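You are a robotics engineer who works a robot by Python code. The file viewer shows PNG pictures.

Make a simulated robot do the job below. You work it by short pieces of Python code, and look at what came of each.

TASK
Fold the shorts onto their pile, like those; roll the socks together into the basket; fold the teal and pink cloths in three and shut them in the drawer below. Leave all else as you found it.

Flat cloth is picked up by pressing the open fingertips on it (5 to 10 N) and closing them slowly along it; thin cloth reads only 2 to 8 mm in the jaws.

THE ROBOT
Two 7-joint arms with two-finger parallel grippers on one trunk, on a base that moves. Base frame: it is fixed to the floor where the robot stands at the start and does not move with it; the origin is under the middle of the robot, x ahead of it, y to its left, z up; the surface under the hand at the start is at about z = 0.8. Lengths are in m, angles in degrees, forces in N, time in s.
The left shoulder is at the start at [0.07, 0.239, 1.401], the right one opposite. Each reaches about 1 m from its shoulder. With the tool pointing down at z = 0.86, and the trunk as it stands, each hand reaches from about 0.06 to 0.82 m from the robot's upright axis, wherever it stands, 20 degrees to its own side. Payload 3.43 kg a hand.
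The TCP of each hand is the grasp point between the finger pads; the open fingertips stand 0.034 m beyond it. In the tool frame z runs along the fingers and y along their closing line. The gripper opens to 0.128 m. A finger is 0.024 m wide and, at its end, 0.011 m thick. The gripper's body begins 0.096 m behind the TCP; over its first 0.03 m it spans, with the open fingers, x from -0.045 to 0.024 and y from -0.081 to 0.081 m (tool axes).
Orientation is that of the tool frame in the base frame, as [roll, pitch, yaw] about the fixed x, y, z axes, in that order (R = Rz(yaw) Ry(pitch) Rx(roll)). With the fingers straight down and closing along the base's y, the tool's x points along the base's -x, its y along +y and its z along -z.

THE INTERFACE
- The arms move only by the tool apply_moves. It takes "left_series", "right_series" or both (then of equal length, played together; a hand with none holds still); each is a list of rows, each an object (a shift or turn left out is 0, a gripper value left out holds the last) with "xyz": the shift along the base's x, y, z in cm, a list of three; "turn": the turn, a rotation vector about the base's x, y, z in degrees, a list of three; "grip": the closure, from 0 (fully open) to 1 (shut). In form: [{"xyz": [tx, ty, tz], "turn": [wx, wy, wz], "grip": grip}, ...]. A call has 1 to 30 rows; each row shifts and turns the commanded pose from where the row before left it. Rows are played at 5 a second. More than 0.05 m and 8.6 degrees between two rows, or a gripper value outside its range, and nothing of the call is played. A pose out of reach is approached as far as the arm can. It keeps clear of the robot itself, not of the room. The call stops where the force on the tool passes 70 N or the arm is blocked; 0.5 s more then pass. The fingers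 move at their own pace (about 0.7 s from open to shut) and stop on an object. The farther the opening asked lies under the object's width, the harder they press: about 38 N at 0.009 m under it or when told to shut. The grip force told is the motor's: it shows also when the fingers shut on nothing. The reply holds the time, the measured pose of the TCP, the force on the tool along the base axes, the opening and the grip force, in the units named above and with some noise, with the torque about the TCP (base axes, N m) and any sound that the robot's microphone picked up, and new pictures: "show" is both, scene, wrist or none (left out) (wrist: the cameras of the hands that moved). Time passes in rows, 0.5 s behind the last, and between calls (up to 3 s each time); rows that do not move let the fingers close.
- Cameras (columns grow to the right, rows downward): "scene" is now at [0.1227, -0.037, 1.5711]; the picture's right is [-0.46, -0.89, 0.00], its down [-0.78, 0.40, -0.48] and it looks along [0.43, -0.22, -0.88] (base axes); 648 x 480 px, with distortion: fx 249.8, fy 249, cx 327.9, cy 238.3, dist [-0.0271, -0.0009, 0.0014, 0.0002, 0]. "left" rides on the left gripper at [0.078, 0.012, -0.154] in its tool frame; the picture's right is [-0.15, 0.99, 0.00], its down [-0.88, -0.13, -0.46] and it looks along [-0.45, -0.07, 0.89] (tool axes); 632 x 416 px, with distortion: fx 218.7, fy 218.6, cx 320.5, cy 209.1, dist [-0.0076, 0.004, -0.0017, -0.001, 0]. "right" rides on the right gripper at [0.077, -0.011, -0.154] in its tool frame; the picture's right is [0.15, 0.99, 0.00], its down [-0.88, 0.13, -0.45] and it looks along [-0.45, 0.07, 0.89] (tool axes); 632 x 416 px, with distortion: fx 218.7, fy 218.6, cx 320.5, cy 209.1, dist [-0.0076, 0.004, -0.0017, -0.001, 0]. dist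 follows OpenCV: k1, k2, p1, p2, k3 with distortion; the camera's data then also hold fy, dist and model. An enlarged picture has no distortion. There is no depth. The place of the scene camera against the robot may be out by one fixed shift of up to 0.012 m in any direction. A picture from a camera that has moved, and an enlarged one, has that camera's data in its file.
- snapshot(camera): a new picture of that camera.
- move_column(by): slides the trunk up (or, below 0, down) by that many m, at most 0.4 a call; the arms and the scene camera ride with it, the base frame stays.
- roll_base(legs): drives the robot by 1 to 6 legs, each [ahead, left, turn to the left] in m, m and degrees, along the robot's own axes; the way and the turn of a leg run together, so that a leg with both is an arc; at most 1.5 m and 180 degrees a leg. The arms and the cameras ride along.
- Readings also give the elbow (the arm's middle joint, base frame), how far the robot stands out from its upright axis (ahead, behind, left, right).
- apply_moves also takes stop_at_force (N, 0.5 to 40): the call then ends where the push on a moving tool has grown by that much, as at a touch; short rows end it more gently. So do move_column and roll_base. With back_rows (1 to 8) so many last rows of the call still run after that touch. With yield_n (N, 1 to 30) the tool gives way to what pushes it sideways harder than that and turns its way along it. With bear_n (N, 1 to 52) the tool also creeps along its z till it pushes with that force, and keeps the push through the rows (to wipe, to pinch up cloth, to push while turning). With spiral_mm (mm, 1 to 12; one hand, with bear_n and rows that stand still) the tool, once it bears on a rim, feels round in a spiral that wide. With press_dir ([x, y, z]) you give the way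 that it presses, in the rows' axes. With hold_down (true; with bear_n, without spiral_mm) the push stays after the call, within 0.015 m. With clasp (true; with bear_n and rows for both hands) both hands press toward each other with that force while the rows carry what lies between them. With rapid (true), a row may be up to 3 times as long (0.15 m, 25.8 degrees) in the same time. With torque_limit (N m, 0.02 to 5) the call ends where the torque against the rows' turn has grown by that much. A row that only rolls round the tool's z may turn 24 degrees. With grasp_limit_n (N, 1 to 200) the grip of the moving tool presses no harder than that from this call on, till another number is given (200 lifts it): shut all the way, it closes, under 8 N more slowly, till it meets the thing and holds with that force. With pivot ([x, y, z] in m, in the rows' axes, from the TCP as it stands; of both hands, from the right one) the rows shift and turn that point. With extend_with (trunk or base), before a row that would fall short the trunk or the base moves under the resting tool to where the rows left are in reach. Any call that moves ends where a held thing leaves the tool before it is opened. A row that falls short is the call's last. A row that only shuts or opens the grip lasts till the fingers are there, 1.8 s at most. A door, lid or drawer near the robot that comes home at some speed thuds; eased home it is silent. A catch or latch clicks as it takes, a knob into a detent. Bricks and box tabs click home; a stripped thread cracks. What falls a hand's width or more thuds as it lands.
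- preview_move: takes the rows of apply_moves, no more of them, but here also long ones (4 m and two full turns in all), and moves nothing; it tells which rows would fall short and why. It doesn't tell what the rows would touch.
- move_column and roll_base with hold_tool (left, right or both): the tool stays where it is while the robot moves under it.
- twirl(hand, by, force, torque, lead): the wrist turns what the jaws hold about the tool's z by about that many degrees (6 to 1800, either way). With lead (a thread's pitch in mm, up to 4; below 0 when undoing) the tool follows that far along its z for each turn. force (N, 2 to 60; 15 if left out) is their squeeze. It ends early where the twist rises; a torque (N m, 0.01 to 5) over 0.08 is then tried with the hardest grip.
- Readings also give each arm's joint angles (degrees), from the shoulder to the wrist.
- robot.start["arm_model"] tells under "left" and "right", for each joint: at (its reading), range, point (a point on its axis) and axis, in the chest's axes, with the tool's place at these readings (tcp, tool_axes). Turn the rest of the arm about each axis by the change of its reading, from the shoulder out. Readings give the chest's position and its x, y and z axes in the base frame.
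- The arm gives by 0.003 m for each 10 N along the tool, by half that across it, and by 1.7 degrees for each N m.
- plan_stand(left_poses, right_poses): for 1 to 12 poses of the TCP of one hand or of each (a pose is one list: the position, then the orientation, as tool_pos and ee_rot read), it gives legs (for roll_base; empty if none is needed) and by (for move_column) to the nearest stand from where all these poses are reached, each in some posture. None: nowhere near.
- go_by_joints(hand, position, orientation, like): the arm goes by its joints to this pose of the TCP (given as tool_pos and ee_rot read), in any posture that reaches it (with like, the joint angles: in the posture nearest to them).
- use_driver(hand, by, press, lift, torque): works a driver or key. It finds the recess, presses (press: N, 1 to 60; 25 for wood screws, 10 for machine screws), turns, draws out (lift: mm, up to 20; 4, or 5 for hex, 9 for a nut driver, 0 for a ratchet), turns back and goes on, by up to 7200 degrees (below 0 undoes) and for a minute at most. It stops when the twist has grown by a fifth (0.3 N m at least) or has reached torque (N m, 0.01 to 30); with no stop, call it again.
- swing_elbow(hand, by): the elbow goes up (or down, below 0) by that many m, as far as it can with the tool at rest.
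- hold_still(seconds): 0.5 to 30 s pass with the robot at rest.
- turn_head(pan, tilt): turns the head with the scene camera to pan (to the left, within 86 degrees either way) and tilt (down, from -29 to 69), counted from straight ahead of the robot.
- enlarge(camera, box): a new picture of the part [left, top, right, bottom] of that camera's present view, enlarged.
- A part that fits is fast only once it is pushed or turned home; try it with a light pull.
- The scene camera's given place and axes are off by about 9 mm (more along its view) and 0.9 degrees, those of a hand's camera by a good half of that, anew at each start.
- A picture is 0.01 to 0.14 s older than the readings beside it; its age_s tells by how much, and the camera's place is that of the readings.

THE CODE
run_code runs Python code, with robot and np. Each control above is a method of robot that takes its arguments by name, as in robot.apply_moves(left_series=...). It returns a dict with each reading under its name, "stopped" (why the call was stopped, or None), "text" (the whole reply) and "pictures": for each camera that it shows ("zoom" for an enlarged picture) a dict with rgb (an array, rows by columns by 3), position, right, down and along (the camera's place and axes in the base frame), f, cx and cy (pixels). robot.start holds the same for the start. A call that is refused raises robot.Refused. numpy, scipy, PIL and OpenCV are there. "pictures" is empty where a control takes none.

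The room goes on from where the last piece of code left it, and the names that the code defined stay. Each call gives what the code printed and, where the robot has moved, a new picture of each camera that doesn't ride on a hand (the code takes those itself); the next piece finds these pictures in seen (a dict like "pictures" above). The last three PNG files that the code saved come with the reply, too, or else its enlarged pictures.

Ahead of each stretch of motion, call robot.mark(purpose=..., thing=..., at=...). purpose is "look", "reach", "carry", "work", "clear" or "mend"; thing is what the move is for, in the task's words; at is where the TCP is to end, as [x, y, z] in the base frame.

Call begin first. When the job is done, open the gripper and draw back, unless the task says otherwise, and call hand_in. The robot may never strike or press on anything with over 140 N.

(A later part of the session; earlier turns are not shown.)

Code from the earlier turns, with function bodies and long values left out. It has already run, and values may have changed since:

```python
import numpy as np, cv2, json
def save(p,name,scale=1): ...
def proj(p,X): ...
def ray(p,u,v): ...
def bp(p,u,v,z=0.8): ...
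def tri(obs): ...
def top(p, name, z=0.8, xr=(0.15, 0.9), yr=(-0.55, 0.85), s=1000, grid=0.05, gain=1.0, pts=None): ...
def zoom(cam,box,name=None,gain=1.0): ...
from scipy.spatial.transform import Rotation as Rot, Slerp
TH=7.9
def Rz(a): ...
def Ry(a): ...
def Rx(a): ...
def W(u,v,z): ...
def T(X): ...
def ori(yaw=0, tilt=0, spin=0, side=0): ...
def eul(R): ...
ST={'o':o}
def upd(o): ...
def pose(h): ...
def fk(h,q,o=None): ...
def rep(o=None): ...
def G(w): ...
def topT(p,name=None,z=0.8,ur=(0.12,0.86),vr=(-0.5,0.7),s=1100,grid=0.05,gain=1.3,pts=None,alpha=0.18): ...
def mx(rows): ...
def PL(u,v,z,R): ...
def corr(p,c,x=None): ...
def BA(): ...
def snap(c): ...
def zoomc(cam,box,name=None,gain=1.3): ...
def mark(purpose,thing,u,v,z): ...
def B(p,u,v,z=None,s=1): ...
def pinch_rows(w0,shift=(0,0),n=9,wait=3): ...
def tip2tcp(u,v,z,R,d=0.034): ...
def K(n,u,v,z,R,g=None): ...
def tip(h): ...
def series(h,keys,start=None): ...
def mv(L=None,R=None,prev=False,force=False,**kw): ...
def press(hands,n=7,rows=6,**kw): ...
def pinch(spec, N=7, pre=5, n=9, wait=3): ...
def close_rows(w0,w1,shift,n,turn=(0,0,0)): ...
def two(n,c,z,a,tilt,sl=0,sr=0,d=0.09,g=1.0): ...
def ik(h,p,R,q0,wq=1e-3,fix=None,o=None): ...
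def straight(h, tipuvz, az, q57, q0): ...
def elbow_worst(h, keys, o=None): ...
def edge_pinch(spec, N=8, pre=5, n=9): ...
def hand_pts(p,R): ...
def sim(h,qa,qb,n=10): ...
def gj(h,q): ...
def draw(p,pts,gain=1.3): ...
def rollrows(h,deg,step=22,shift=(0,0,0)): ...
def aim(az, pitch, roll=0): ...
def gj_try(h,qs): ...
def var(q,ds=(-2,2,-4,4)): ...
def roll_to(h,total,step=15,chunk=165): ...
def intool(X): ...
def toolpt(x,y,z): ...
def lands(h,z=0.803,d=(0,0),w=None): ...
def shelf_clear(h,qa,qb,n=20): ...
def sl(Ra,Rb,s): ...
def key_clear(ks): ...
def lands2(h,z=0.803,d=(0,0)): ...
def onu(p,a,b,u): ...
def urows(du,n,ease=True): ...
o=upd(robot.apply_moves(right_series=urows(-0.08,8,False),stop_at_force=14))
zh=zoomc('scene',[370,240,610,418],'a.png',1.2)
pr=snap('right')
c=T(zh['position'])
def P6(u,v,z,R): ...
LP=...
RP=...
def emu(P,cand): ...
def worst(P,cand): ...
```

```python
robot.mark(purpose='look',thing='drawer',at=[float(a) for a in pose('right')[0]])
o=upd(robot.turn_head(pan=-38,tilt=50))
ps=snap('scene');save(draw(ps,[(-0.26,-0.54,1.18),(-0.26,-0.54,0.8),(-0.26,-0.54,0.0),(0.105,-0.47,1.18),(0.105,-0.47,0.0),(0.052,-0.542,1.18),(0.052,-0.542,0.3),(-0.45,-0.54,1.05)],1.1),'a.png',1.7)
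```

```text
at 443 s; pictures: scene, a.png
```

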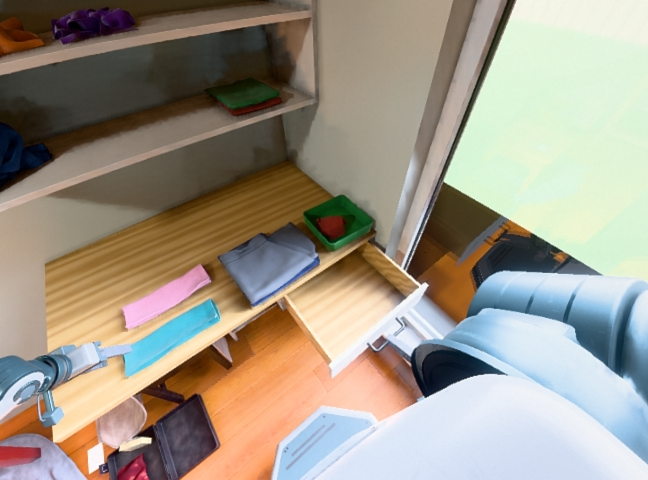

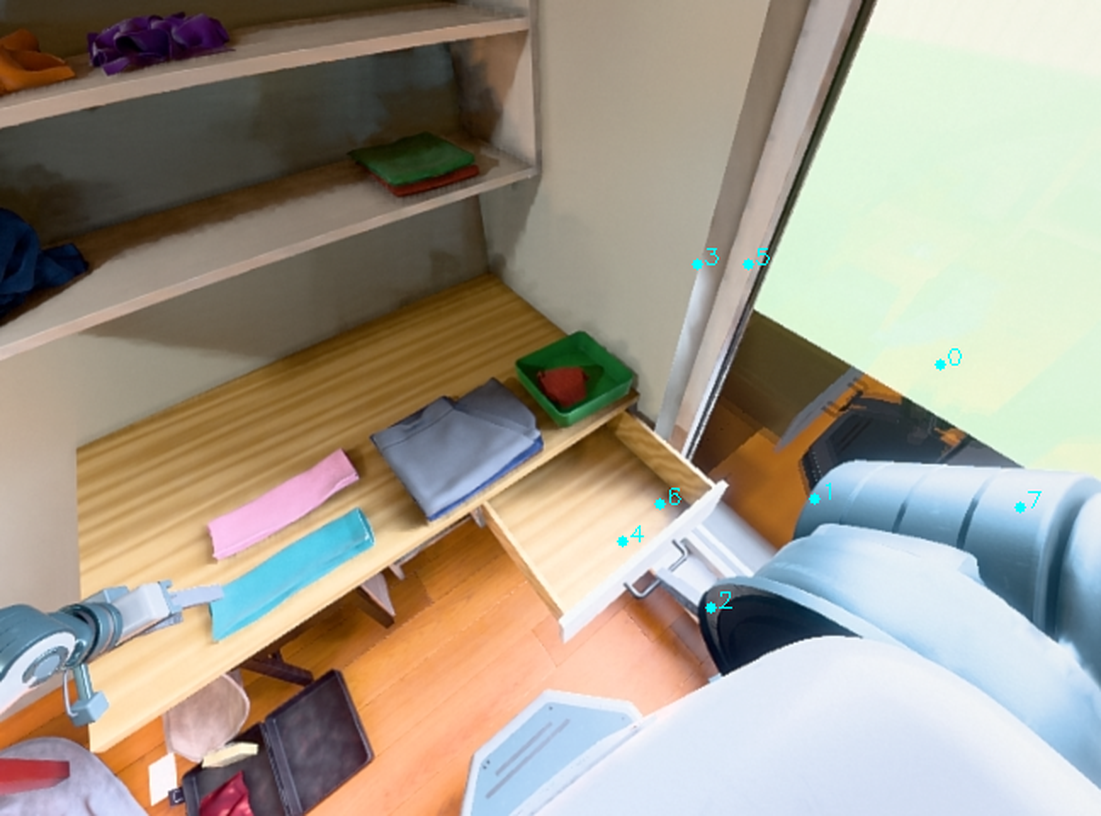

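```python
def rows_to(h,Ps):
    p,R=pose(h);out=[]
    for P in Ps:
        q=np.array(P[:3]);Q=Rot.from_euler('xyz',P[3:],degrees=True).as_matrix()
        out.append({'xyz':[float(a) for a in (q-p)*100],'turn':[float(a) for a in np.degrees(Rot.from_matrix(Q@R.T).as_rotvec())]});p,R=q,Q
    return out
def up(P,z): return [P[0],P[1],z]+P[3:]
for cand in [(-0.36,0.16,-12,-0.10),(-0.34,0.17,-14,-0.10),(-0.33,0.17,-12,-0.08),(-0.33,0.15,-8,-0.12),(-0.33,0.18,-16,-0.12)]:
    print(cand,worst(RP[2],cand),worst(up(RP[2],0.95),cand))
    seq=[up(LP[0],0.95),LP[0],up(LP[0],0.98),up(LP[2],0.95),LP[2],up(LP[2],0.9),up(LP[1],0.92),LP[1],up(LP[1],0.98),up(LP[3],0.95),LP[3]]
    seqR=[up(RP[2],0.95),up(RP[0],0.95),RP[0],up(RP[0],0.98),up(RP[2],0.95),RP[2],up(RP[2],0.9),up(RP[1],0.92),RP[1],up(RP[1],0.98),up(RP[3],0.95),RP[3]]
    r=robot.preview_move(left_series=rows_to('left',[emu(P,cand) for P in [seq[0]]+seq]),right_series=rows_to('right',[emu(P,cand) for P in seqR]));print('   ',r['text'][:520])
```

```text
(-0.36, 0.16, -12, -0.1) [-0.26 -0.49  1.17] [-0.36 -0.52  1.29]
Traceback (most recent call last):
  File "code150", line 12, in <module>
    r=robot.preview_move(left_series=rows_to('left',[emu(P,cand) for P in [seq[0]]+seq]),right_series=rows_to('right',[emu(P,cand) for P in seqR]));print('   ',r['text'][:520])
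Refused: row 12 goes too far
at 443 s; pictures: scene
```

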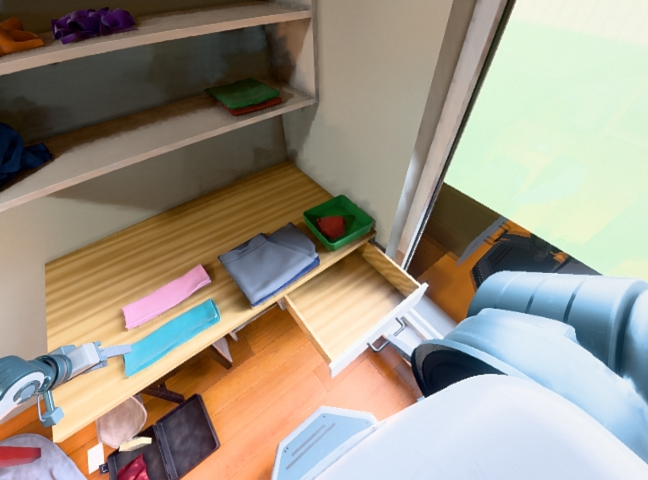

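```python
def test(cand,LP,RP):
    print(cand,worst(RP[2],cand),worst(up(RP[2],0.88),cand),worst(up(RP[3],0.88),cand))
    for a,b in ((0,2),(1,3)):
        seq=[up(LP[a],0.9),up(LP[a],0.9),LP[a],up(LP[a],0.9),up(LP[b],0.89),LP[b]]
        seqR=[up(RP[2],0.9),up(RP[a],0.9),RP[a],up(RP[a],0.9),up(RP[b],0.89),RP[b]]
        r=robot.preview_move(left_series=rows_to('left',[emu(P,cand) for P in seq]),right_series=rows_to('right',[emu(P,cand) for P in seqR]));print('   ',r['text'].replace('with extend_with the robot looks for a place from which the rows are in reach','')[:520])
for cand in [(-0.36,0.16,-12,-0.10),(-0.34,0.17,-14,-0.10),(-0.33,0.17,-12,-0.08),(-0.33,0.15,-8,-0.12),(-0.33,0.18,-16,-0.12)]: test(cand,LP,RP)
```

```text
(-0.36, 0.16, -12, -0.1) [-0.26 -0.49  1.17] [-0.33 -0.52  1.28] [-0.29 -0.51  1.25]
    every row is in reach
    every row is in reach
(-0.34, 0.17, -14, -0.1) [-0.26 -0.49  1.18] [-0.33 -0.51  1.29] [-0.29 -0.5   1.25]
    every row is in reach
    every row is in reach
(-0.33, 0.17, -12, -0.08) [-0.25 -0.49  1.19] [-0.31 -0.51  1.31] [-0.27 -0.5   1.27]
    every row is in reach
    every row is in reach
(-0.33, 0.15, -8, -0.12) [-0.24 -0.51  1.17] [-0.32 -0.52  1.28] [-0.27 -0.52  1.25]
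    right hand would fall short: row 2, 3, 4, 5, 6 (row 2: joint 4 at its end (1 is at the shoulder); short by 0.544 m and 4.0 degrees; another posture of the arm reaches the last pose; )
    every row is in reach
(-0.33, 0.18, -16, -0.12) [-0.27 -0.48  1.18] [-0.34 -0.5   1.28] [-0.3  -0.5   1.25]
    every row is in reach
    every row is in reach
at 443 s; pictures: scene
```

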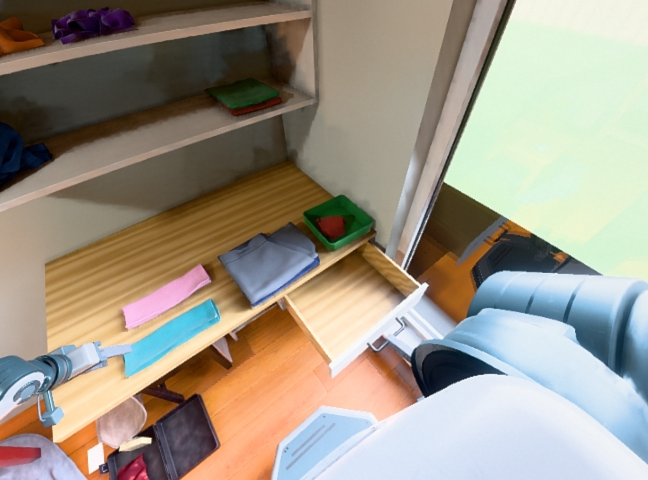

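```python
for cand in [(-0.35,0.21,-16,-0.10),(-0.33,0.23,-18,-0.10),(-0.35,0.22,-16,-0.13),(-0.31,0.25,-22,-0.10),(-0.36,0.20,-14,-0.08),(-0.33,0.25,-20,-0.13)]: test(cand,LP,RP)
```

```text
(-0.35, 0.21, -16, -0.1) [-0.28 -0.45  1.18] [-0.35 -0.47  1.29] [-0.31 -0.47  1.26]
    every row is in reach
    every row is in reach
(-0.33, 0.23, -18, -0.1) [-0.28 -0.43  1.19] [-0.35 -0.45  1.3 ] [-0.31 -0.45  1.27]
    every row is in reach
    every row is in reach
(-0.35, 0.22, -16, -0.13) [-0.29 -0.45  1.18] [-0.37 -0.46  1.27] [-0.32 -0.46  1.24]
    every row is in reach
    every row is in reach
(-0.31, 0.25, -22, -0.1) [-0.28 -0.41  1.2 ] [-0.36 -0.43  1.3 ] [-0.32 -0.43  1.27]
    every row is in reach
    every row is in reach
(-0.36, 0.2, -14, -0.08) [-0.27 -0.45  1.19] [-0.34 -0.48  1.3 ] [-0.3  -0.47  1.27]
    every row is in reach
    every row is in reach
(-0.33, 0.25, -20, -0.13) [-0.29 -0.42  1.19] [-0.38 -0.43  1.28] [-0.33 -0.43  1.25]
    every row is in reach
    every row is in reach
at 443 s; pictures: scene
```

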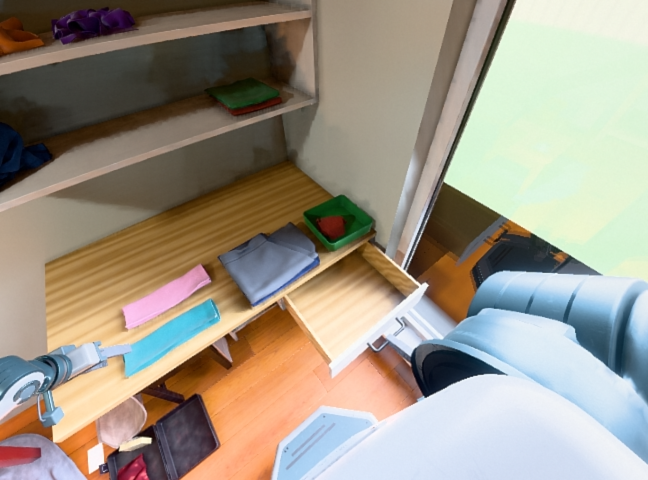

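```python
t0=tip('right');Rr0=pose('right')[1];Rrp=ori(0,17,side=9);Rlp=ori(0,17,side=-9);gp=G(0.058)
Rk=[K(2,t0[0],t0[1],t0[2],Rr0,(G(0.012),G(0.036))),K(2,t0[0]-0.04,t0[1],t0[2]+0.02,Rr0,G(0.036)),K(4,-0.185,-0.19,0.85,sl(Rr0,Rrp,0.2),G(0.04)),K(8,0.03,0.07,0.905,sl(Rr0,Rrp,0.7),gp),K(6,0.24,0.212,0.862,Rrp,gp)]
tl=tip('left')
Lk=[K(16,*tl,pose('left')[1],gp),K(6,0.24,0.462,0.862,Rlp,gp)]
print(elbow_worst('right',Rk))
ok=mv(L=Lk+[K(3,0.245,0.462,0.81,Rlp)],R=Rk+[K(3,0.245,0.212,0.81,Rrp)],prev=True)
if ok:
    mark('reach','teal cloth',*tip2tcp(0.245,0.212,0.815,Rrp))
    mv(L=Lk,R=Rk)
    zl=zoomc('left',[180,60,460,260]);zr=zoomc('right',[180,60,460,260])
    save(draw(zl,lands('left',d=(0.005,0)),1.1),'a.png');save(draw(zr,lands('right',d=(0.005,0)),1.1),'b.png');print(tip('left'),tip('right'))
```

```text
[(0.58, [-0.36, -0.39, 1.12], [-0.4, -0.22, 0.83]), (0.57, [-0.38, -0.4, 1.13], [-0.44, -0.22, 0.85]), (0.43, [-0.36, -0.46, 1.24], [-0.41, -0.22, 1.0]), (0.34, [-0.11, -0.34, 1.13], [-0.11, 0.0, 1.13]), (0.6, [0.05, -0.14, 1.18], [0.16, 0.17, 1.12])]
29 {'left_series': (1.66, 1.11), 'right_series': (4.92, 5.32)} right hand would fall short: row 14, 15, 16, 17, 20, 21, 22, 23, 24, 25 (row 14: joint 4 at its end (1 is at the shoulder); short by 0.009 m and 1.0 degrees; another posture of the arm reaches the last pose; with extend_with the robot looks for a place from which the rows are in reach)
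at 443 s; pictures: scene
```

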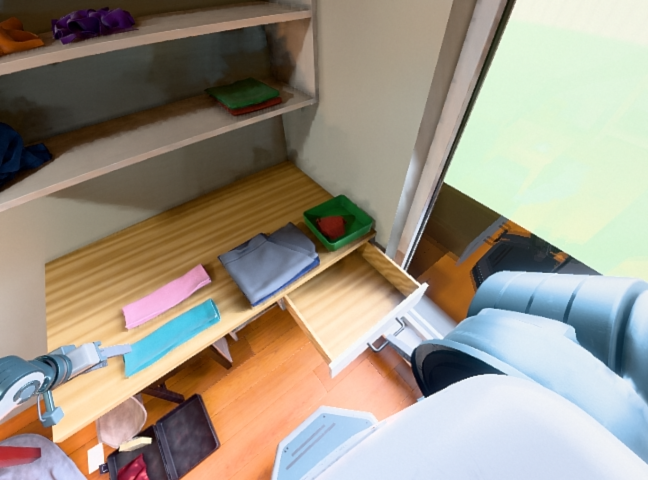

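```python
done=False
for (a,b) in (((0.04,-0.13,0.86,0.45),(0.13,0.11,0.89,0.8)),((0.06,-0.16,0.86,0.35),(0.13,0.10,0.89,0.75)),((0.06,-0.14,0.86,0.6),(0.13,0.10,0.89,0.9))):
    Rk=[K(2,t0[0],t0[1],t0[2],Rr0,(G(0.012),G(0.036))),K(2,t0[0]-0.04,t0[1],t0[2]+0.02,Rr0,G(0.036)),K(3,-0.175,-0.21,0.83,sl(Rr0,Rrp,0.1),G(0.04)),K(6,*a[:3],sl(Rr0,Rrp,a[3]),gp),K(6,*b[:3],sl(Rr0,Rrp,b[3]),gp),K(4,0.24,0.212,0.862,Rrp,gp)]
    Lk=[K(17,*tl,pose('left')[1],gp),K(6,0.24,0.462,0.862,Rlp,gp)]
    print(elbow_worst('right',Rk))
    if mv(L=Lk+[K(2,0.245,0.462,0.81,Rlp)],R=Rk+[K(2,0.245,0.212,0.81,Rrp)],prev=True):
        mark('reach','teal cloth',*tip2tcp(0.245,0.212,0.815,Rrp))
        mv(L=Lk,R=Rk);done=True;break
if done:
    zl=zoomc('left',[180,60,460,260]);zr=zoomc('right',[180,60,460,260])
    save(draw(zl,lands('left',d=(0.005,0)),1.1),'a.png');save(draw(zr,lands('right',d=(0.005,0)),1.1),'b.png');print(tip('left'),tip('right'))
```

```text
[(0.58, [-0.36, -0.39, 1.12], [-0.4, -0.22, 0.83]), (0.57, [-0.38, -0.4, 1.13], [-0.44, -0.22, 0.85]), (0.46, [-0.36, -0.45, 1.21], [-0.41, -0.23, 0.97]), (0.4, [-0.25, -0.45, 1.24], [-0.15, -0.19, 1.05]), (0.44, [-0.03, -0.29, 1.16], [0.01, 0.05, 1.13]), (0.6, [0.05, -0.14, 1.18], [0.16, 0.17, 1.12])]
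Traceback (most recent call last):
  File "code154", line 6, in <module>
    if mv(L=Lk+[K(2,0.245,0.462,0.81,Rlp)],R=Rk+[K(2,0.245,0.212,0.81,Rrp)],prev=True):
       ~~^^^^^^^^^^^^^^^^^^^^^^^^^^^^^^^^^^^^^^^^^^^^^^^^^^^^^^^^^^^^^^^^^^^^^^^^^^^^^
  File "code29", line 31, in mv
    assert N<=30,('too many rows',N)
           ^^^^^
AssertionError: ('too many rows', 32)
at 443 s; pictures: none, as the robot has not moved
```

```python
done=False
for (a,b) in (((0.04,-0.13,0.86,0.45),(0.13,0.11,0.89,0.8)),((0.06,-0.16,0.86,0.35),(0.13,0.10,0.89,0.75)),((0.06,-0.14,0.86,0.6),(0.13,0.10,0.89,0.9))):
    Rk=[K(2,t0[0],t0[1],t0[2],Rr0,(G(0.012),G(0.036))),K(2,t0[0]-0.04,t0[1],t0[2]+0.02,Rr0,G(0.036)),K(3,-0.175,-0.21,0.83,sl(Rr0,Rrp,0.1),G(0.04)),K(7,*a[:3],sl(Rr0,Rrp,a[3]),gp),K(7,*b[:3],sl(Rr0,Rrp,b[3]),gp),K(5,0.24,0.212,0.862,Rrp,gp)]
    Lk=[K(21,*tl,pose('left')[1],gp),K(5,0.24,0.462,0.862,Rlp,gp)]
    try: ok=mv(L=Lk+[K(2,0.245,0.462,0.81,Rlp)],R=Rk+[K(2,0.245,0.212,0.81,Rrp)],prev=True)
    except AssertionError as e: print(e);ok=False
    if ok:
        mark('reach','teal cloth',*tip2tcp(0.245,0.212,0.815,Rrp))
        mv(L=Lk,R=Rk);done=True;break
if done:
    zl=zoomc('left',[180,60,460,260]);zr=zoomc('right',[180,60,460,260])
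    save(draw(zl,lands('left',d=(0.005,0)),1.1),'a.png');save(draw(zr,lands('right',d=(0.005,0)),1.1),'b.png');print(tip('left'),tip('right'))
```

```text
28 {'left_series': (2.82, 1.55), 'right_series': (4.52, 4.79)} every row is in reach
left uvz [0.2288 0.4684 0.8947] rot [-171.0, 17.1, -172.1] F [-1.6, 1.3, 0.3] w 0.0563 gf 0.0 q [59.9, 50.8, -88.4, 98.0, 58.2, -53.9, 53.6] elb [-0.066  0.731  1.237] wr [0.157 0.506 1.119]
right uvz [0.223  0.2088 0.8958] rot [171.0, 16.8, -172.4] F [0.0, 0.2, -0.3] w 0.0577 gf 0.0 q [43.9, 11.7, -64.5, 89.7, 33.3, -83.6, 62.2] elb [-0.018 -0.117  1.089] wr [0.153 0.173 1.12 ]
t 450.3 base [-0.4173, 0.1245, 8.1] chest z 1.3857 ["left joints allow a turn about the tool's z of: [250.0, -130.0]", "right joints allow a turn about the tool's z of: [140.0, -280.0]", 'stops so far: 1']
[0.2387 0.4631 0.8626] [0.2328 0.2141 0.8637]
at 450 s; pictures: scene, a.png, b.png
```

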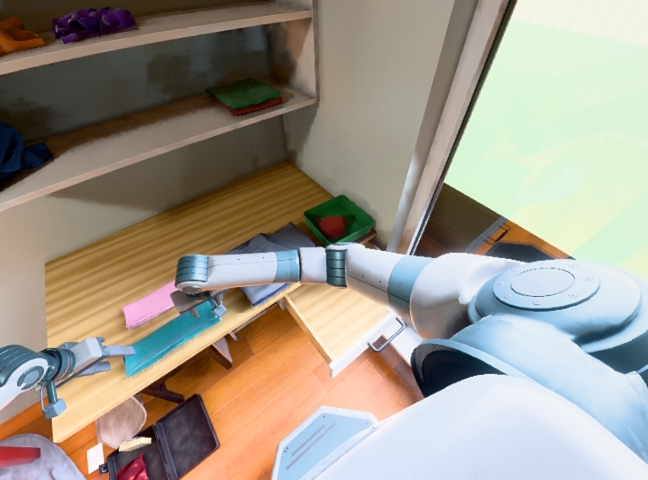

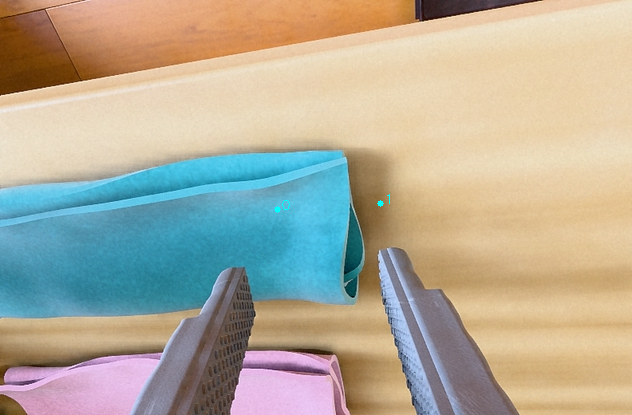

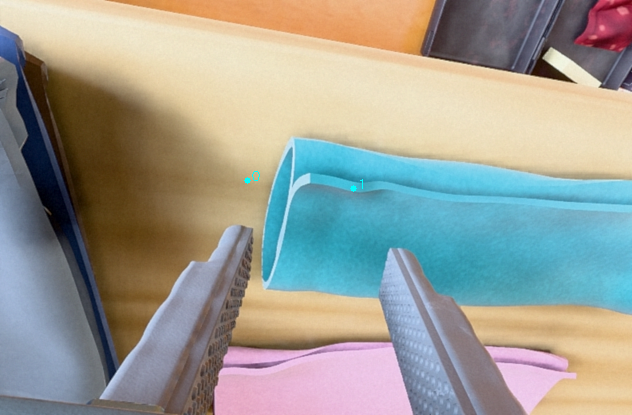

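```python
print('L',B(zl,362,245),B(zl,344,152,z=0.808),B(zl,355,300,z=0.812),B(zl,349,220,z=0.818))
print('R',B(zr,268,225),B(zr,294,139,z=0.808),B(zr,264,288,z=0.808),B(zr,286,210,z=0.815))
```

```text
L [0.2609 0.4783 0.803 ] [0.2021 0.4761 0.808 ] [0.2952 0.4708 0.812 ] [0.2335 0.4752 0.818 ]
R [0.2552 0.1988 0.803 ] [0.2015 0.2054 0.808 ] [0.2988 0.2007 0.808 ] [0.2368 0.2058 0.815 ]
at 450 s; pictures: none, as the robot has not moved
```

```python
mv(L=[K(4,0.252,0.461,0.814,Rlp,gp)],R=[K(4,0.254,0.217,0.814,Rrp,gp)])
edge_pinch({'left':(0.058,(0,-0.025),(0,0,0)),'right':(0.058,(0,0.025),(0,0,0))},N=8,pre=4,n=7)
zl=zoomc('left',[200,80,440,240],'a.png',1.1);zr=zoomc('right',[200,80,440,240],'b.png',1.1);zs=zoomc('scene',[100,260,250,390],'c.png',1.1);print(tip('left'),tip('right'))
```

```text
left uvz [0.2429 0.4654 0.8465] rot [-171.0, 17.1, -172.0] F [-1.8, 1.6, 0.0] w 0.0563 gf 0.1 q [56.6, 46.8, -88.5, 89.9, 57.5, -49.6, 50.8] elb [-0.057  0.71   1.211] wr [0.171 0.503 1.071]
right uvz [0.2448 0.2119 0.8466] rot [171.1, 16.7, -172.3] F [0.0, 0.3, 0.2] w 0.0577 gf 0.1 q [42.9, 9.2, -64.9, 79.2, 32.2, -76.0, 58.0] elb [-0.022 -0.099  1.082] wr [0.175 0.176 1.072]
t 452.5 base [-0.4173, 0.1245, 8.1] chest z 1.3857 ["left joints allow a turn about the tool's z of: [250.0, -200.0]", "right joints allow a turn about the tool's z of: [140.0, -280.0]", 'stops so far: 1']
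left uvz [0.2437 0.4418 0.8448] rot [-171.1, 17.1, -172.0] F [-3.4, 3.7, 9.8] w 0.0073 gf 25.3 q [56.2, 44.4, -87.9, 89.7, 55.8, -51.2, 53.0] elb [-0.051  0.696  1.203] wr [0.172 0.479 1.07 ]
right uvz [0.2452 0.2359 0.8426] rot [170.9, 17.0, -172.0] F [0.4, -2.2, 9.1] w 0.0084 gf 37.7 q [43.0, 6.1, -65.2, 75.8, 31.0, -74.9, 57.8] elb [-0.022 -0.076  1.082] wr [0.174 0.199 1.067]
t 455.5 base [-0.4173, 0.1245, 8.1] chest z 1.3857 ["left joints allow a turn about the tool's z of: [260.0, -190.0]", "right joints allow a turn about the tool's z of: [120.0, -270.0]", 'stops so far: 1']
[0.2536 0.4365 0.8127] [0.255  0.2413 0.8105]
at 456 s; pictures: scene, a.png, b.png, c.png
```

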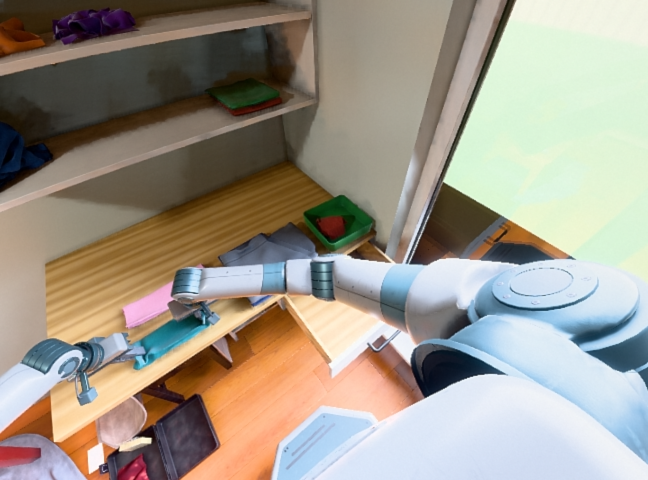

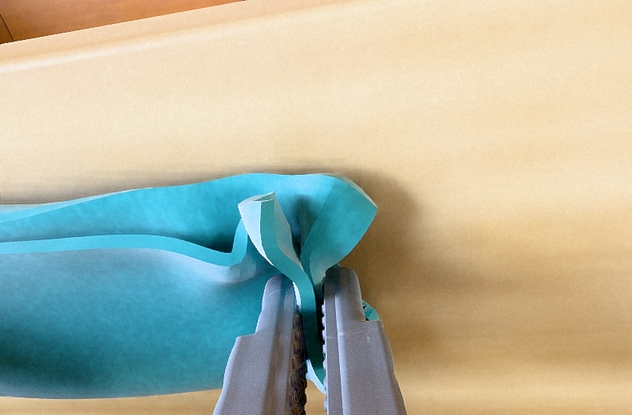

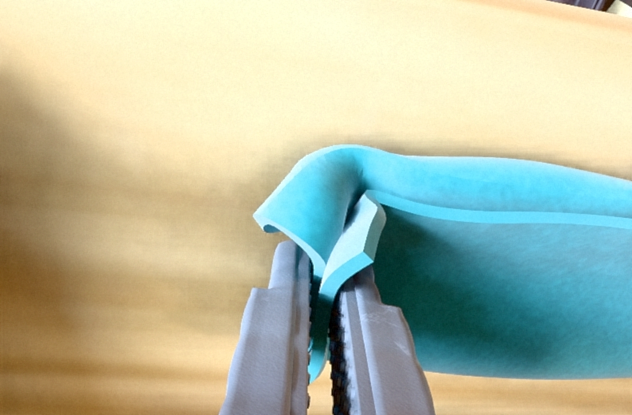

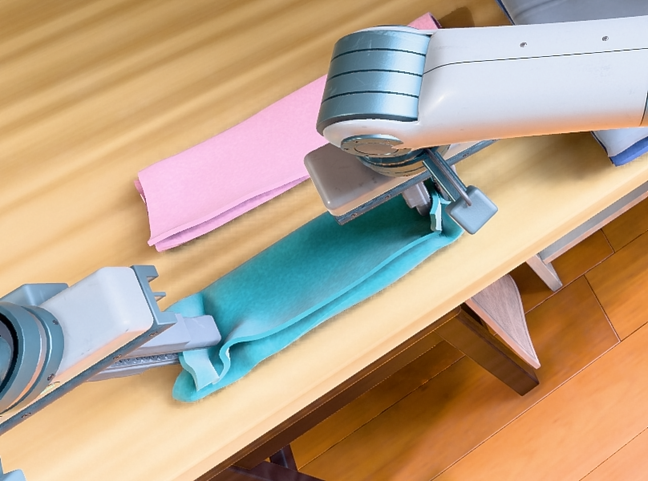

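```python
def pair(n,u,v,z,tilt,s=5,d=0.099,a=0,g=1.0,sr=None):
    e=np.array([-np.sin(np.radians(a)),np.cos(np.radians(a))])*d
    return K(n,u+e[0],v+e[1],z,ori(a,tilt,side=-s),g),K(n,u-e[0],v-e[1],z,ori(a,tilt,side=s if sr is None else sr),g)
def mv2(ks,**kw): return mv(L=[k[0] for k in ks],R=[k[1] for k in ks],**kw)
mark('carry','teal cloth',*tip2tcp(-0.025,-0.317,0.662,ori(0,16)))
mv2([pair(5,0.24,0.335,0.875,17,s=8)])
zl=zoomc('left',[140,60,440,260],'a.png',1.1);zr=zoomc('right',[200,60,500,260],'b.png',1.1);zs=zoomc('scene',[90,250,250,390],'c.png',1.1)
```

```text
left uvz [0.2295 0.4378 0.9032] rot [-171.8, 16.8, -172.3] F [-1.7, 1.0, -0.7] w 0.007 gf 23.9 q [59.3, 47.9, -86.1, 99.6, 55.9, -58.7, 56.8] elb [-0.053  0.716  1.227] wr [0.159 0.472 1.128]
right uvz [0.23   0.2316 0.9036] rot [172.1, 16.8, -172.0] F [0.0, 0.8, -0.9] w 0.0078 gf 35.4 q [44.7, 7.9, -63.6, 86.7, 31.9, -85.6, 61.4] elb [-0.011 -0.089  1.092] wr [0.16 0.2  1.13]
t 457.4 base [-0.4173, 0.1245, 8.1] chest z 1.3856 ["left joints allow a turn about the tool's z of: [260.0, -190.0]", "right joints allow a turn about the tool's z of: [120.0, -280.0]", 'stops so far: 1']
at 457 s; pictures: scene, a.png, b.png, c.png
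```

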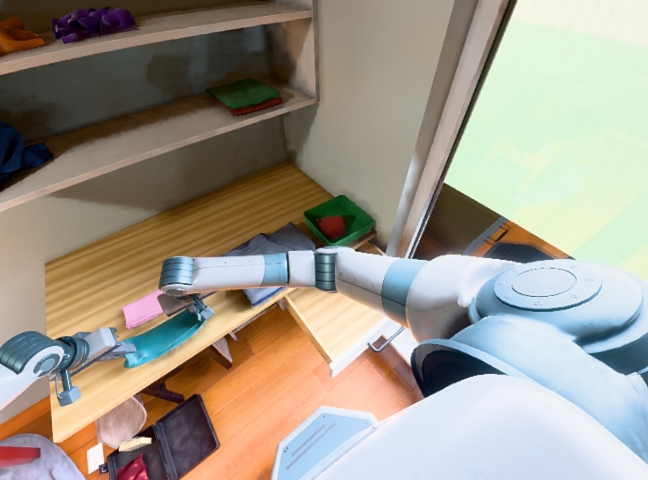

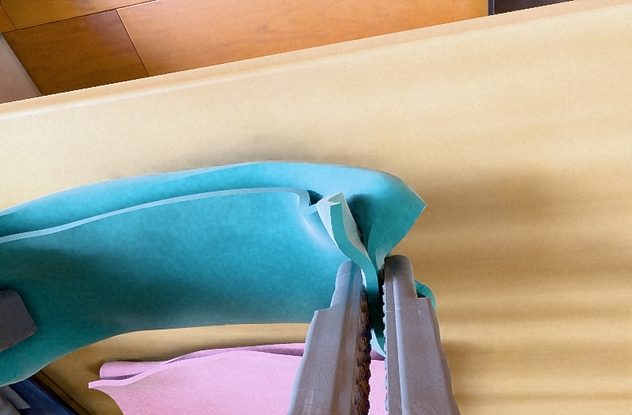

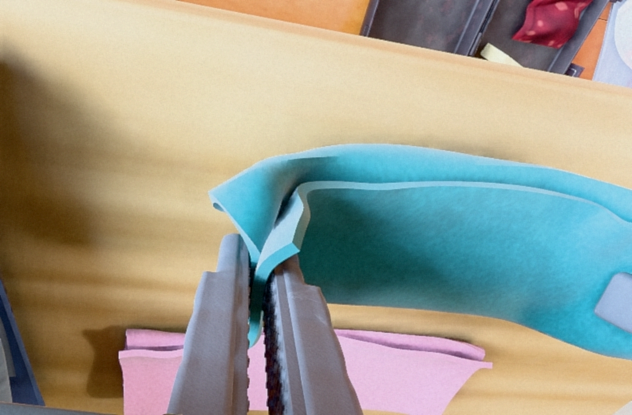

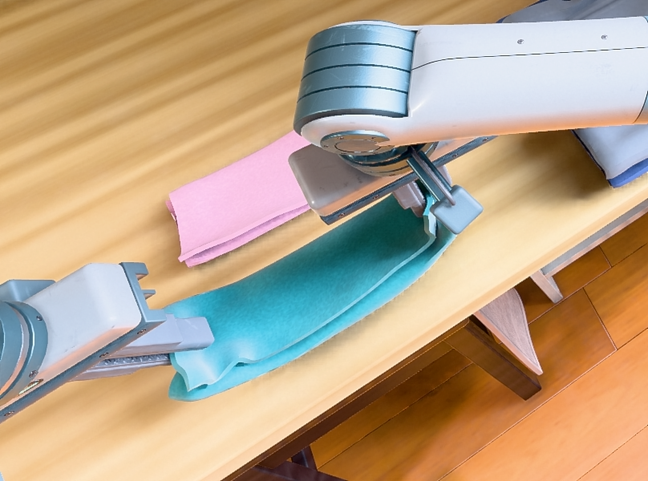

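```python
mv2([pair(7,0.07,0.22,0.885,17,s=6,a=8)])
o=upd(robot.roll_base(legs=[[0.057,0.060,-18]]));rep(o)
print(T([*o['robot x, y, heading'][:2],0]),tip('left'),tip('right'))
ks=[pair(10,-0.02,-0.218,0.87,16,s=3.5)]
mv2(ks,prev=True);print(elbow_worst('right',[ks[0][1]]))
ps=snap('scene');topT(ps,'a.png',z=0.772,ur=(-0.2,0.3),vr=(-0.5,0.3),s=1100,grid=0.05);
```

```text
left uvz [0.0459 0.3198 0.9175] rot [-173.8, 17.1, -163.8] F [-1.1, 0.7, -0.5] w 0.007 gf 24.1 q [50.0, 40.5, -89.5, 130.1, 32.3, -86.2, 97.5] elb [-0.057  0.672  1.163] wr [-0.029  0.336  1.143]
right uvz [0.0741 0.1162 0.9173] rot [174.1, 17.0, -164.5] F [-0.3, 1.0, -0.1] w 0.0078 gf 34.7 q [34.5, 27.6, -66.4, 122.2, 30.6, -94.5, 66.0] elb [-0.09  -0.232  1.07 ] wr [0.006 0.084 1.144]
t 459.3 base [-0.4173, 0.1245, 8.1] chest z 1.3866 ["left joints allow a turn about the tool's z of: [310.0, -160.0]", "right joints allow a turn about the tool's z of: [160.0, -300.0]", 'stops so far: 1']
left uvz [0.1337 0.2261 0.9178] rot [-174.1, 17.2, 178.0] F [-1.3, 0.8, -0.6] w 0.007 gf 24.5 q [50.0, 40.4, -89.6, 130.1, 32.3, -86.5, 97.5] elb [0.146 0.592 1.163] wr [0.067 0.264 1.143]
right uvz [0.0967 0.0242 0.9172] rot [174.0, 17.1, 177.6] F [0.5, 0.0, -0.7] w 0.0078 gf 34.1 q [34.5, 27.6, -66.5, 122.2, 30.6, -94.4, 65.7] elb [-0.167 -0.256  1.07 ] wr [0.022 0.014 1.143]
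t 461.5 base [-0.3601, 0.1794, -10.6] chest z 1.3866 ['stops so far: 1']
[-0.33202491  0.22719118  0.        ] [0.143  0.2209 0.8855] [0.1072 0.026  0.8849]
10 {'left_series': (4.71, 1.09), 'right_series': (4.54, 0.99)} every row is in reach
[(0.47, [-0.31, -0.45, 1.36], [-0.09, -0.33, 1.13])]
at 461 s; pictures: scene, a.png
```

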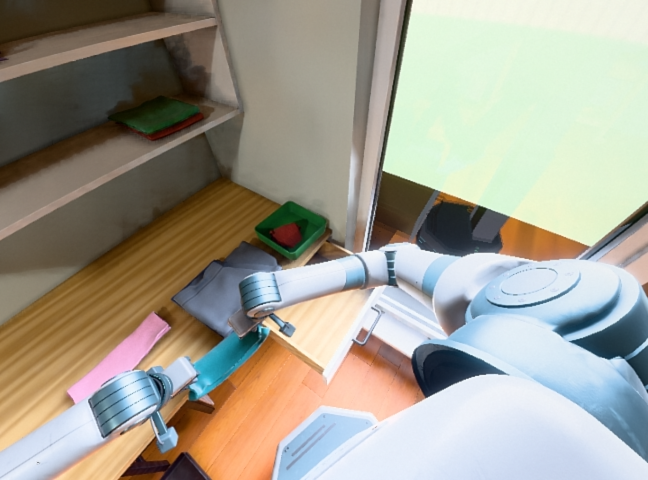

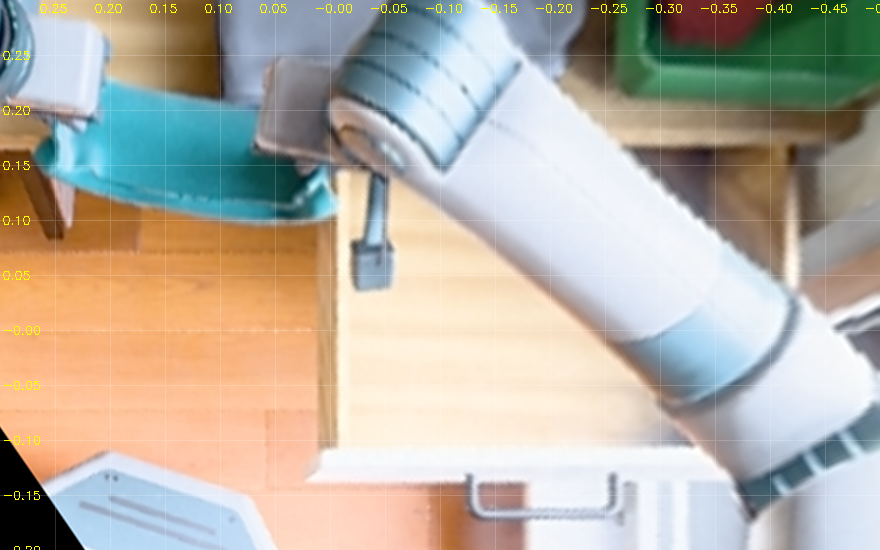

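```python
mv2([pair(7,0.015,-0.11,0.868,16,s=4.5,a=-3),pair(5,-0.022,-0.216,0.835,16,s=3.5)])
upd(robot.move_column(by=-0.10));rep()
print(tip('left'),tip('right'))
ps=snap('scene');pl=snap('left');pr=snap('right');save(pl,'b.png',1.4);save(pr,'c.png',1.4)
```

```text
left uvz [-0.031  -0.1143  0.8666] rot [-176.6, 16.1, -172.4] F [-1.0, 0.7, -0.9] w 0.007 gf 24.1 q [42.6, -14.5, -92.2, 84.8, 27.1, -98.9, 113.3] elb [0.03  0.215 1.087] wr [-0.099 -0.098  1.094]
right uvz [-0.0305 -0.3169  0.8672] rot [176.2, 16.1, -172.3] F [0.2, 0.7, -0.9] w 0.0078 gf 34.5 q [24.6, 72.0, -61.1, 112.4, 54.7, -49.9, 25.8] elb [-0.385 -0.427  1.247] wr [-0.099 -0.33   1.095]
t 465.2 base [-0.3601, 0.1794, -10.6] chest z 1.3867 ["left joints allow a turn about the tool's z of: [160.0, -10.0]", "right joints allow a turn about the tool's z of: [220.0, -210.0]", 'stops so far: 1']
left uvz [-0.0308 -0.1143  0.7675] rot [-176.6, 16.0, -172.1] F [-1.2, 0.7, -0.3] w 0.007 gf 24.3 q [42.8, -14.5, -92.1, 84.9, 27.3, -99.0, 113.7] elb [0.03  0.215 0.987] wr [-0.098 -0.098  0.995]
right uvz [-0.0311 -0.3165  0.768 ] rot [176.2, 16.1, -172.3] F [0.3, 0.3, -0.5] w 0.0078 gf 34.8 q [25.1, 72.2, -61.7, 112.5, 54.8, -49.7, 26.0] elb [-0.385 -0.427  1.148] wr [-0.099 -0.33   0.995]
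t 467.1 base [-0.3601, 0.1794, -10.6] chest z 1.286 ['stops so far: 1']
[-0.0214 -0.1163  0.7349] [-0.0217 -0.3143  0.7354]
at 467 s; pictures: scene, b.png, c.png
```

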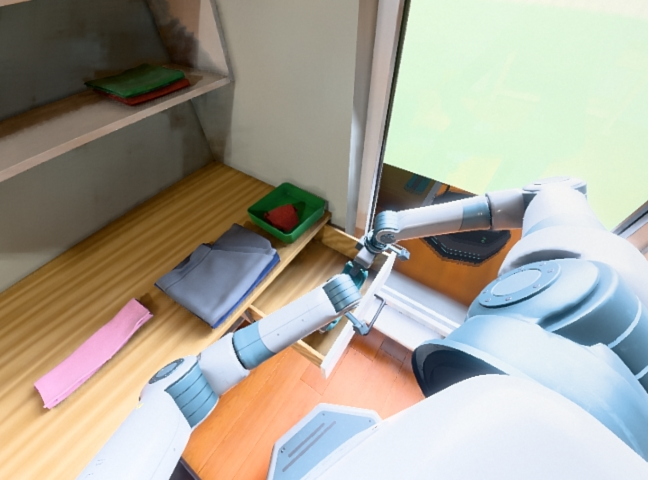

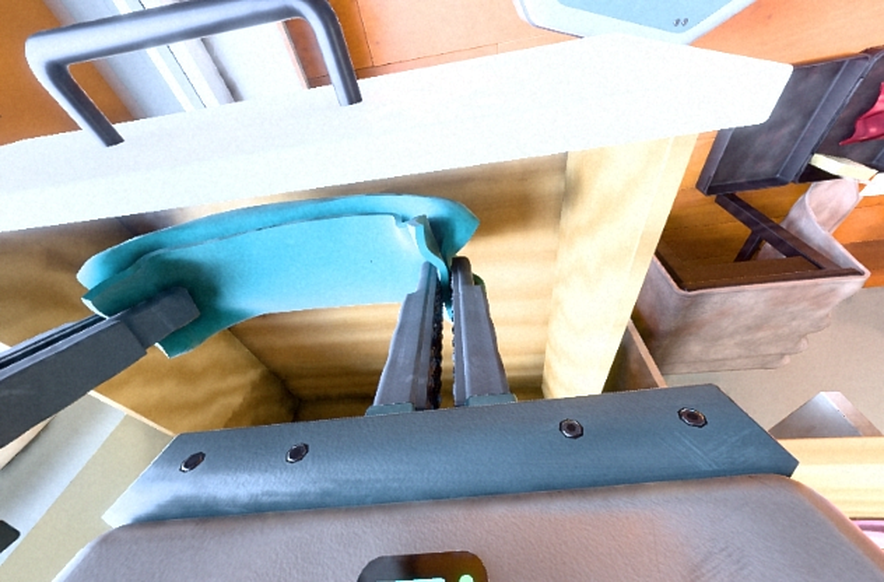

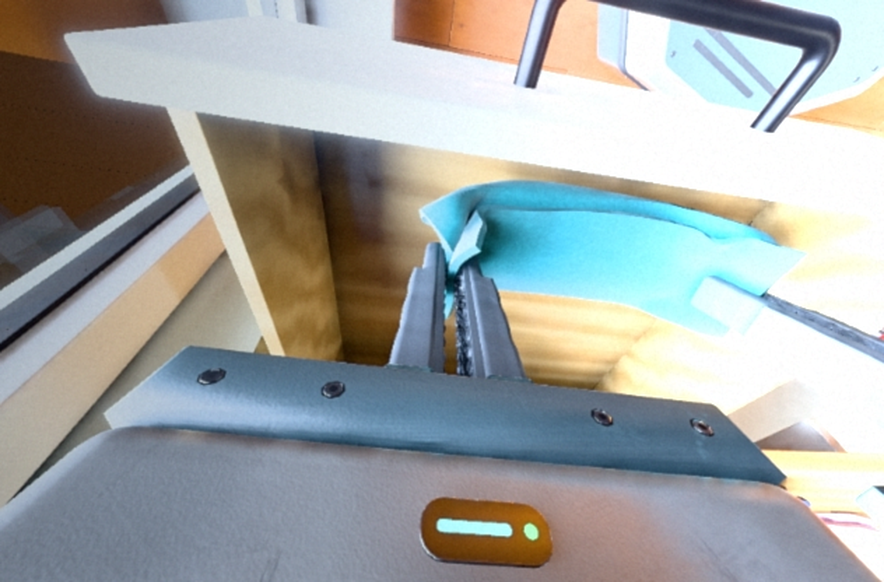

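```python
def line_x(pa,A,pb,Bq,s=1.4):
    n=np.cross(ray(pa,A[0][0]/s,A[0][1]/s),ray(pa,A[1][0]/s,A[1][1]/s));out=[]
    for q in Bq:
        d=ray(pb,q[0]/s,q[1]/s);t=(np.array(pa['position'])-pb['position'])@n/(d@n);out.append(np.round(T(pb['position']+t*d),3))
    return out
print(line_x(pl,[(568,155),(543,390)],pr,[(765,205),(650,325),(597,388)]))
print(line_x(pr,[(316,133),(343,358)],pl,[(120,218),(228,328),(298,398)]))
for a,b in (((697,135),(0,0)),):pass
X,e=tri([(pl,350/1.4,104/1.4),(pr,764/1.4,130/1.4)]);print('post',T(X),e)
for z in (0.77,0.776): print(z,B(pl,697,134,z,1.4),B(pl,672,138,z,1.4),B(pr,195,112,z,1.4),B(pr,168,108,z,1.4))
```

```text
[array([-0.057, -0.021,  0.643]), array([ 0.12 , -0.017,  0.638]), array([ 0.27 , -0.018,  0.646])]
[array([-0.056, -0.416,  0.645]), array([ 0.101, -0.418,  0.644]), array([ 0.289, -0.422,  0.64 ])]
post [-0.12309913 -0.15175994  0.71534605] [array([0.7, 2.5]), array([ 1.4, -2.2])]
0.77 [-0.1077 -0.0151  0.77  ] [-0.1075 -0.0233  0.77  ] [-0.103  -0.4171  0.77  ] [-0.1029 -0.4257  0.77  ]
0.776 [-0.11   -0.0191  0.776 ] [-0.1098 -0.0269  0.776 ] [-0.105  -0.4131  0.776 ] [-0.1049 -0.4214  0.776 ]
at 467 s; pictures: none, as the robot has not moved
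```

```python
mv2([pair(6,-0.026,-0.219,0.660,15,s=3.5,d=0.100)])
print(tip('left'),tip('right'))
F=[ST['o'][h+'_wrist_force'][2] for h in ('left','right')]
pl=snap('left');pr=snap('right');save(pl,'a.png',1.3)
if max(F)<12:
    mark('clear','teal cloth',*tip2tcp(-0.026,-0.33,0.80,ori(0,16)))
    mv2([pair(4,-0.026,-0.219,0.672,15,s=3,d=0.113,g=(G(0.007),G(0.05))),pair(5,-0.026,-0.219,0.76,16,s=3,d=0.118,g=G(0.05))])
    pl=snap('left');pr=snap('right');save(pl,'b.png',1.4);save(pr,'c.png',1.4)
```

```text
left uvz [-0.0353 -0.1167  0.6932] rot [-176.4, 14.9, -172.3] F [-1.1, 0.9, 1.8] w 0.007 gf 24.3 q [42.8, -15.7, -100.4, 74.1, 29.9, -86.0, 116.1] elb [0.022 0.209 0.987] wr [-0.098 -0.1    0.922]
right uvz [-0.034  -0.3207  0.6936] rot [176.7, 15.0, -171.8] F [-0.2, -0.1, 3.5] w 0.0078 gf 34.6 q [22.2, 65.9, -63.6, 102.3, 51.8, -45.1, 22.7] elb [-0.371 -0.411  1.105] wr [-0.097 -0.333  0.923]
t 469.4 base [-0.3601, 0.1794, -10.6] chest z 1.287 ["left joints allow a turn about the tool's z of: [80.0, 0.0]", "right joints allow a turn about the tool's z of: [230.0, -240.0]", 'stops so far: 1']
[-0.0266 -0.1188  0.6604] [-0.0252 -0.3187  0.6608]
left uvz [-0.035  -0.0996  0.7921] rot [-177.3, 16.1, -172.2] F [-0.5, 1.0, -0.5] w 0.0501 gf 0.0 q [48.4, -13.8, -95.8, 90.3, 34.2, -101.0, 120.1] elb [0.058 0.211 1.013] wr [-0.102 -0.087  1.02 ]
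right uvz [-0.036 -0.339  0.791] rot [177.2, 15.9, -172.4] F [-0.2, 0.6, 0.1] w 0.0498 gf 0.1 q [25.9, 75.3, -60.4, 113.3, 57.9, -50.3, 23.8] elb [-0.394 -0.433  1.17 ] wr [-0.103 -0.348  1.019]
t 471.8 base [-0.3601, 0.1794, -10.6] chest z 1.2862 ["left joints allow a turn about the tool's z of: [310.0, -50.0]", "right joints allow a turn about the tool's z of: [220.0, -200.0]", 'stops so far: 1']
at 472 s; pictures: scene, a.png, b.png, c.png
```

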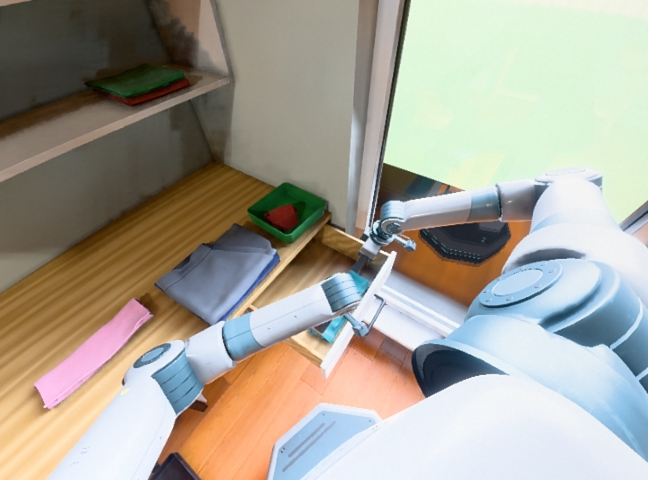

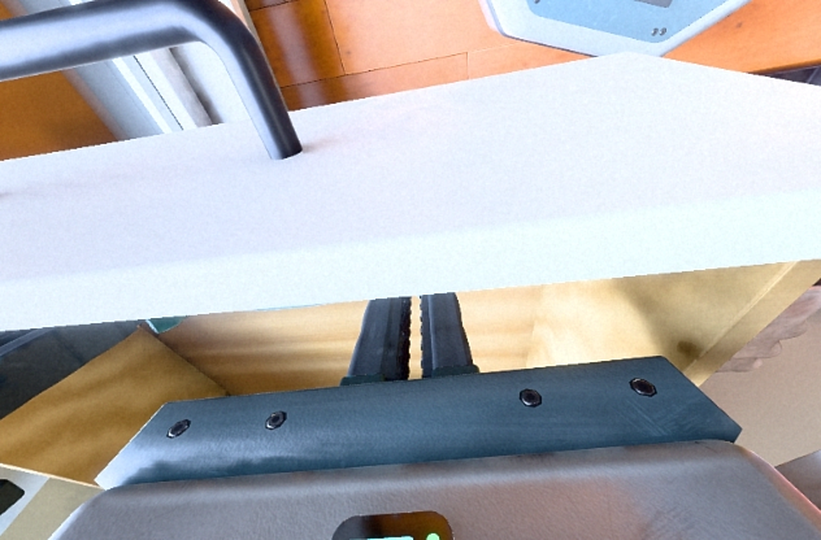

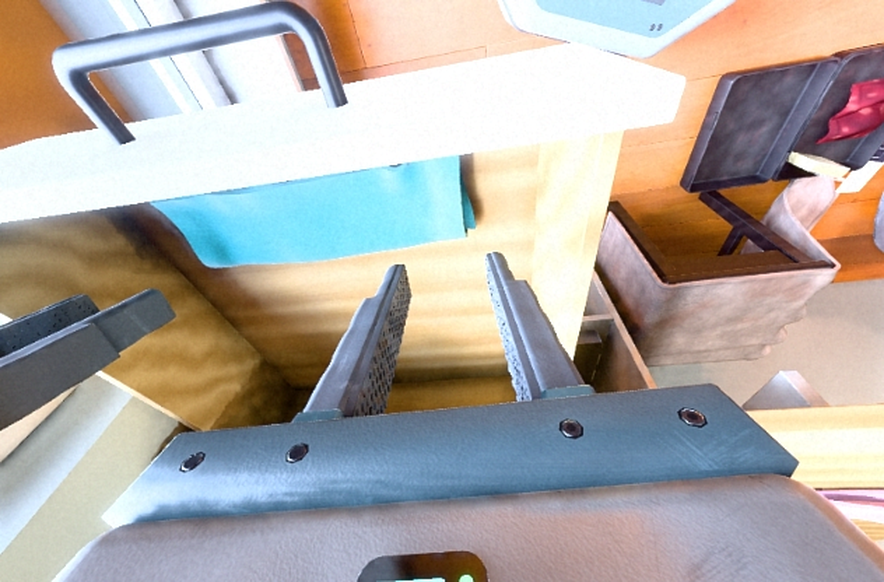

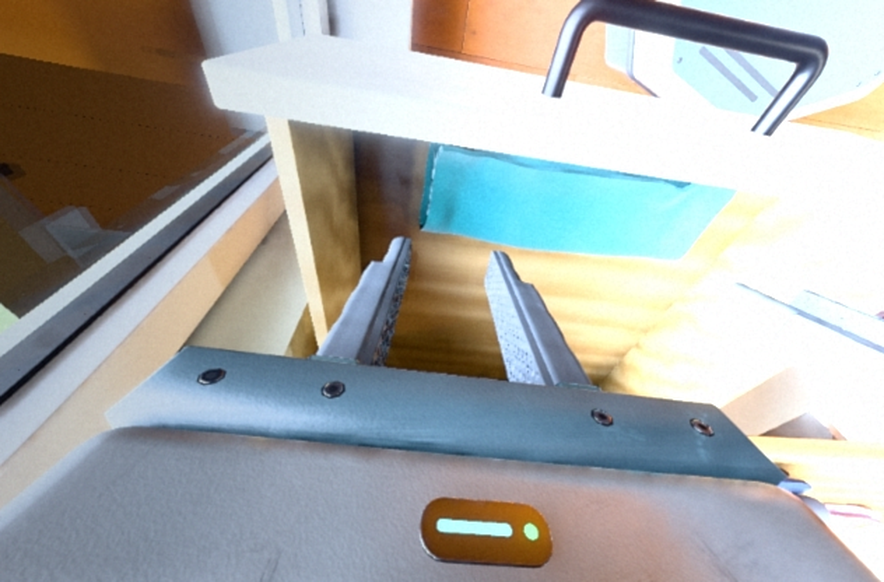

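```python
ks=[pair(4,-0.005,-0.19,0.86,18,s=3,d=0.118,g=G(0.05)),pair(9,0.10,0.13,0.895,24,s=6,d=0.119,g=gp),pair(9,0.392,0.311,0.862,30,s=10,d=0.120,g=gp)]
print(elbow_worst('right',[k[1] for k in ks]))
if mv2(ks+[pair(2,0.402,0.311,0.81,30,s=10,d=0.12,g=gp)],prev=True):
    mark('reach','pink cloth',*tip2tcp(0.402,0.19,0.815,ori(0,30)))
    mv2(ks)
    zl=zoomc('left',[180,80,460,270]);zr=zoomc('right',[180,80,460,270])
    save(draw(zl,lands('left',d=(0.01,0)),1.1),'a.png');save(draw(zr,lands('right',d=(0.01,0)),1.1),'b.png');print(tip('left'),tip('right'))
    zd=zoomc('scene',[250,220,410,380],'c.png',1.0)
```

```text
[(0.42, [-0.35, -0.45, 1.29], [-0.09, -0.32, 1.12]), (0.36, [-0.08, -0.35, 1.17], [-0.01, -0.02, 1.14]), (0.65, [0.06, -0.12, 1.16], [0.26, 0.14, 1.09])]
24 {'left_series': (4.94, 0.8), 'right_series': (4.88, 0.8)} left hand would fall short: row 11, 12, 13, 14 (row 11: joint 4 at its end (1 is at the shoulder); short by 0.005 m and 0.0 degrees; another posture of the arm reaches the last pose; with extend_with the robot looks for a place from which the rows are in reach)
at 472 s; pictures: scene
```

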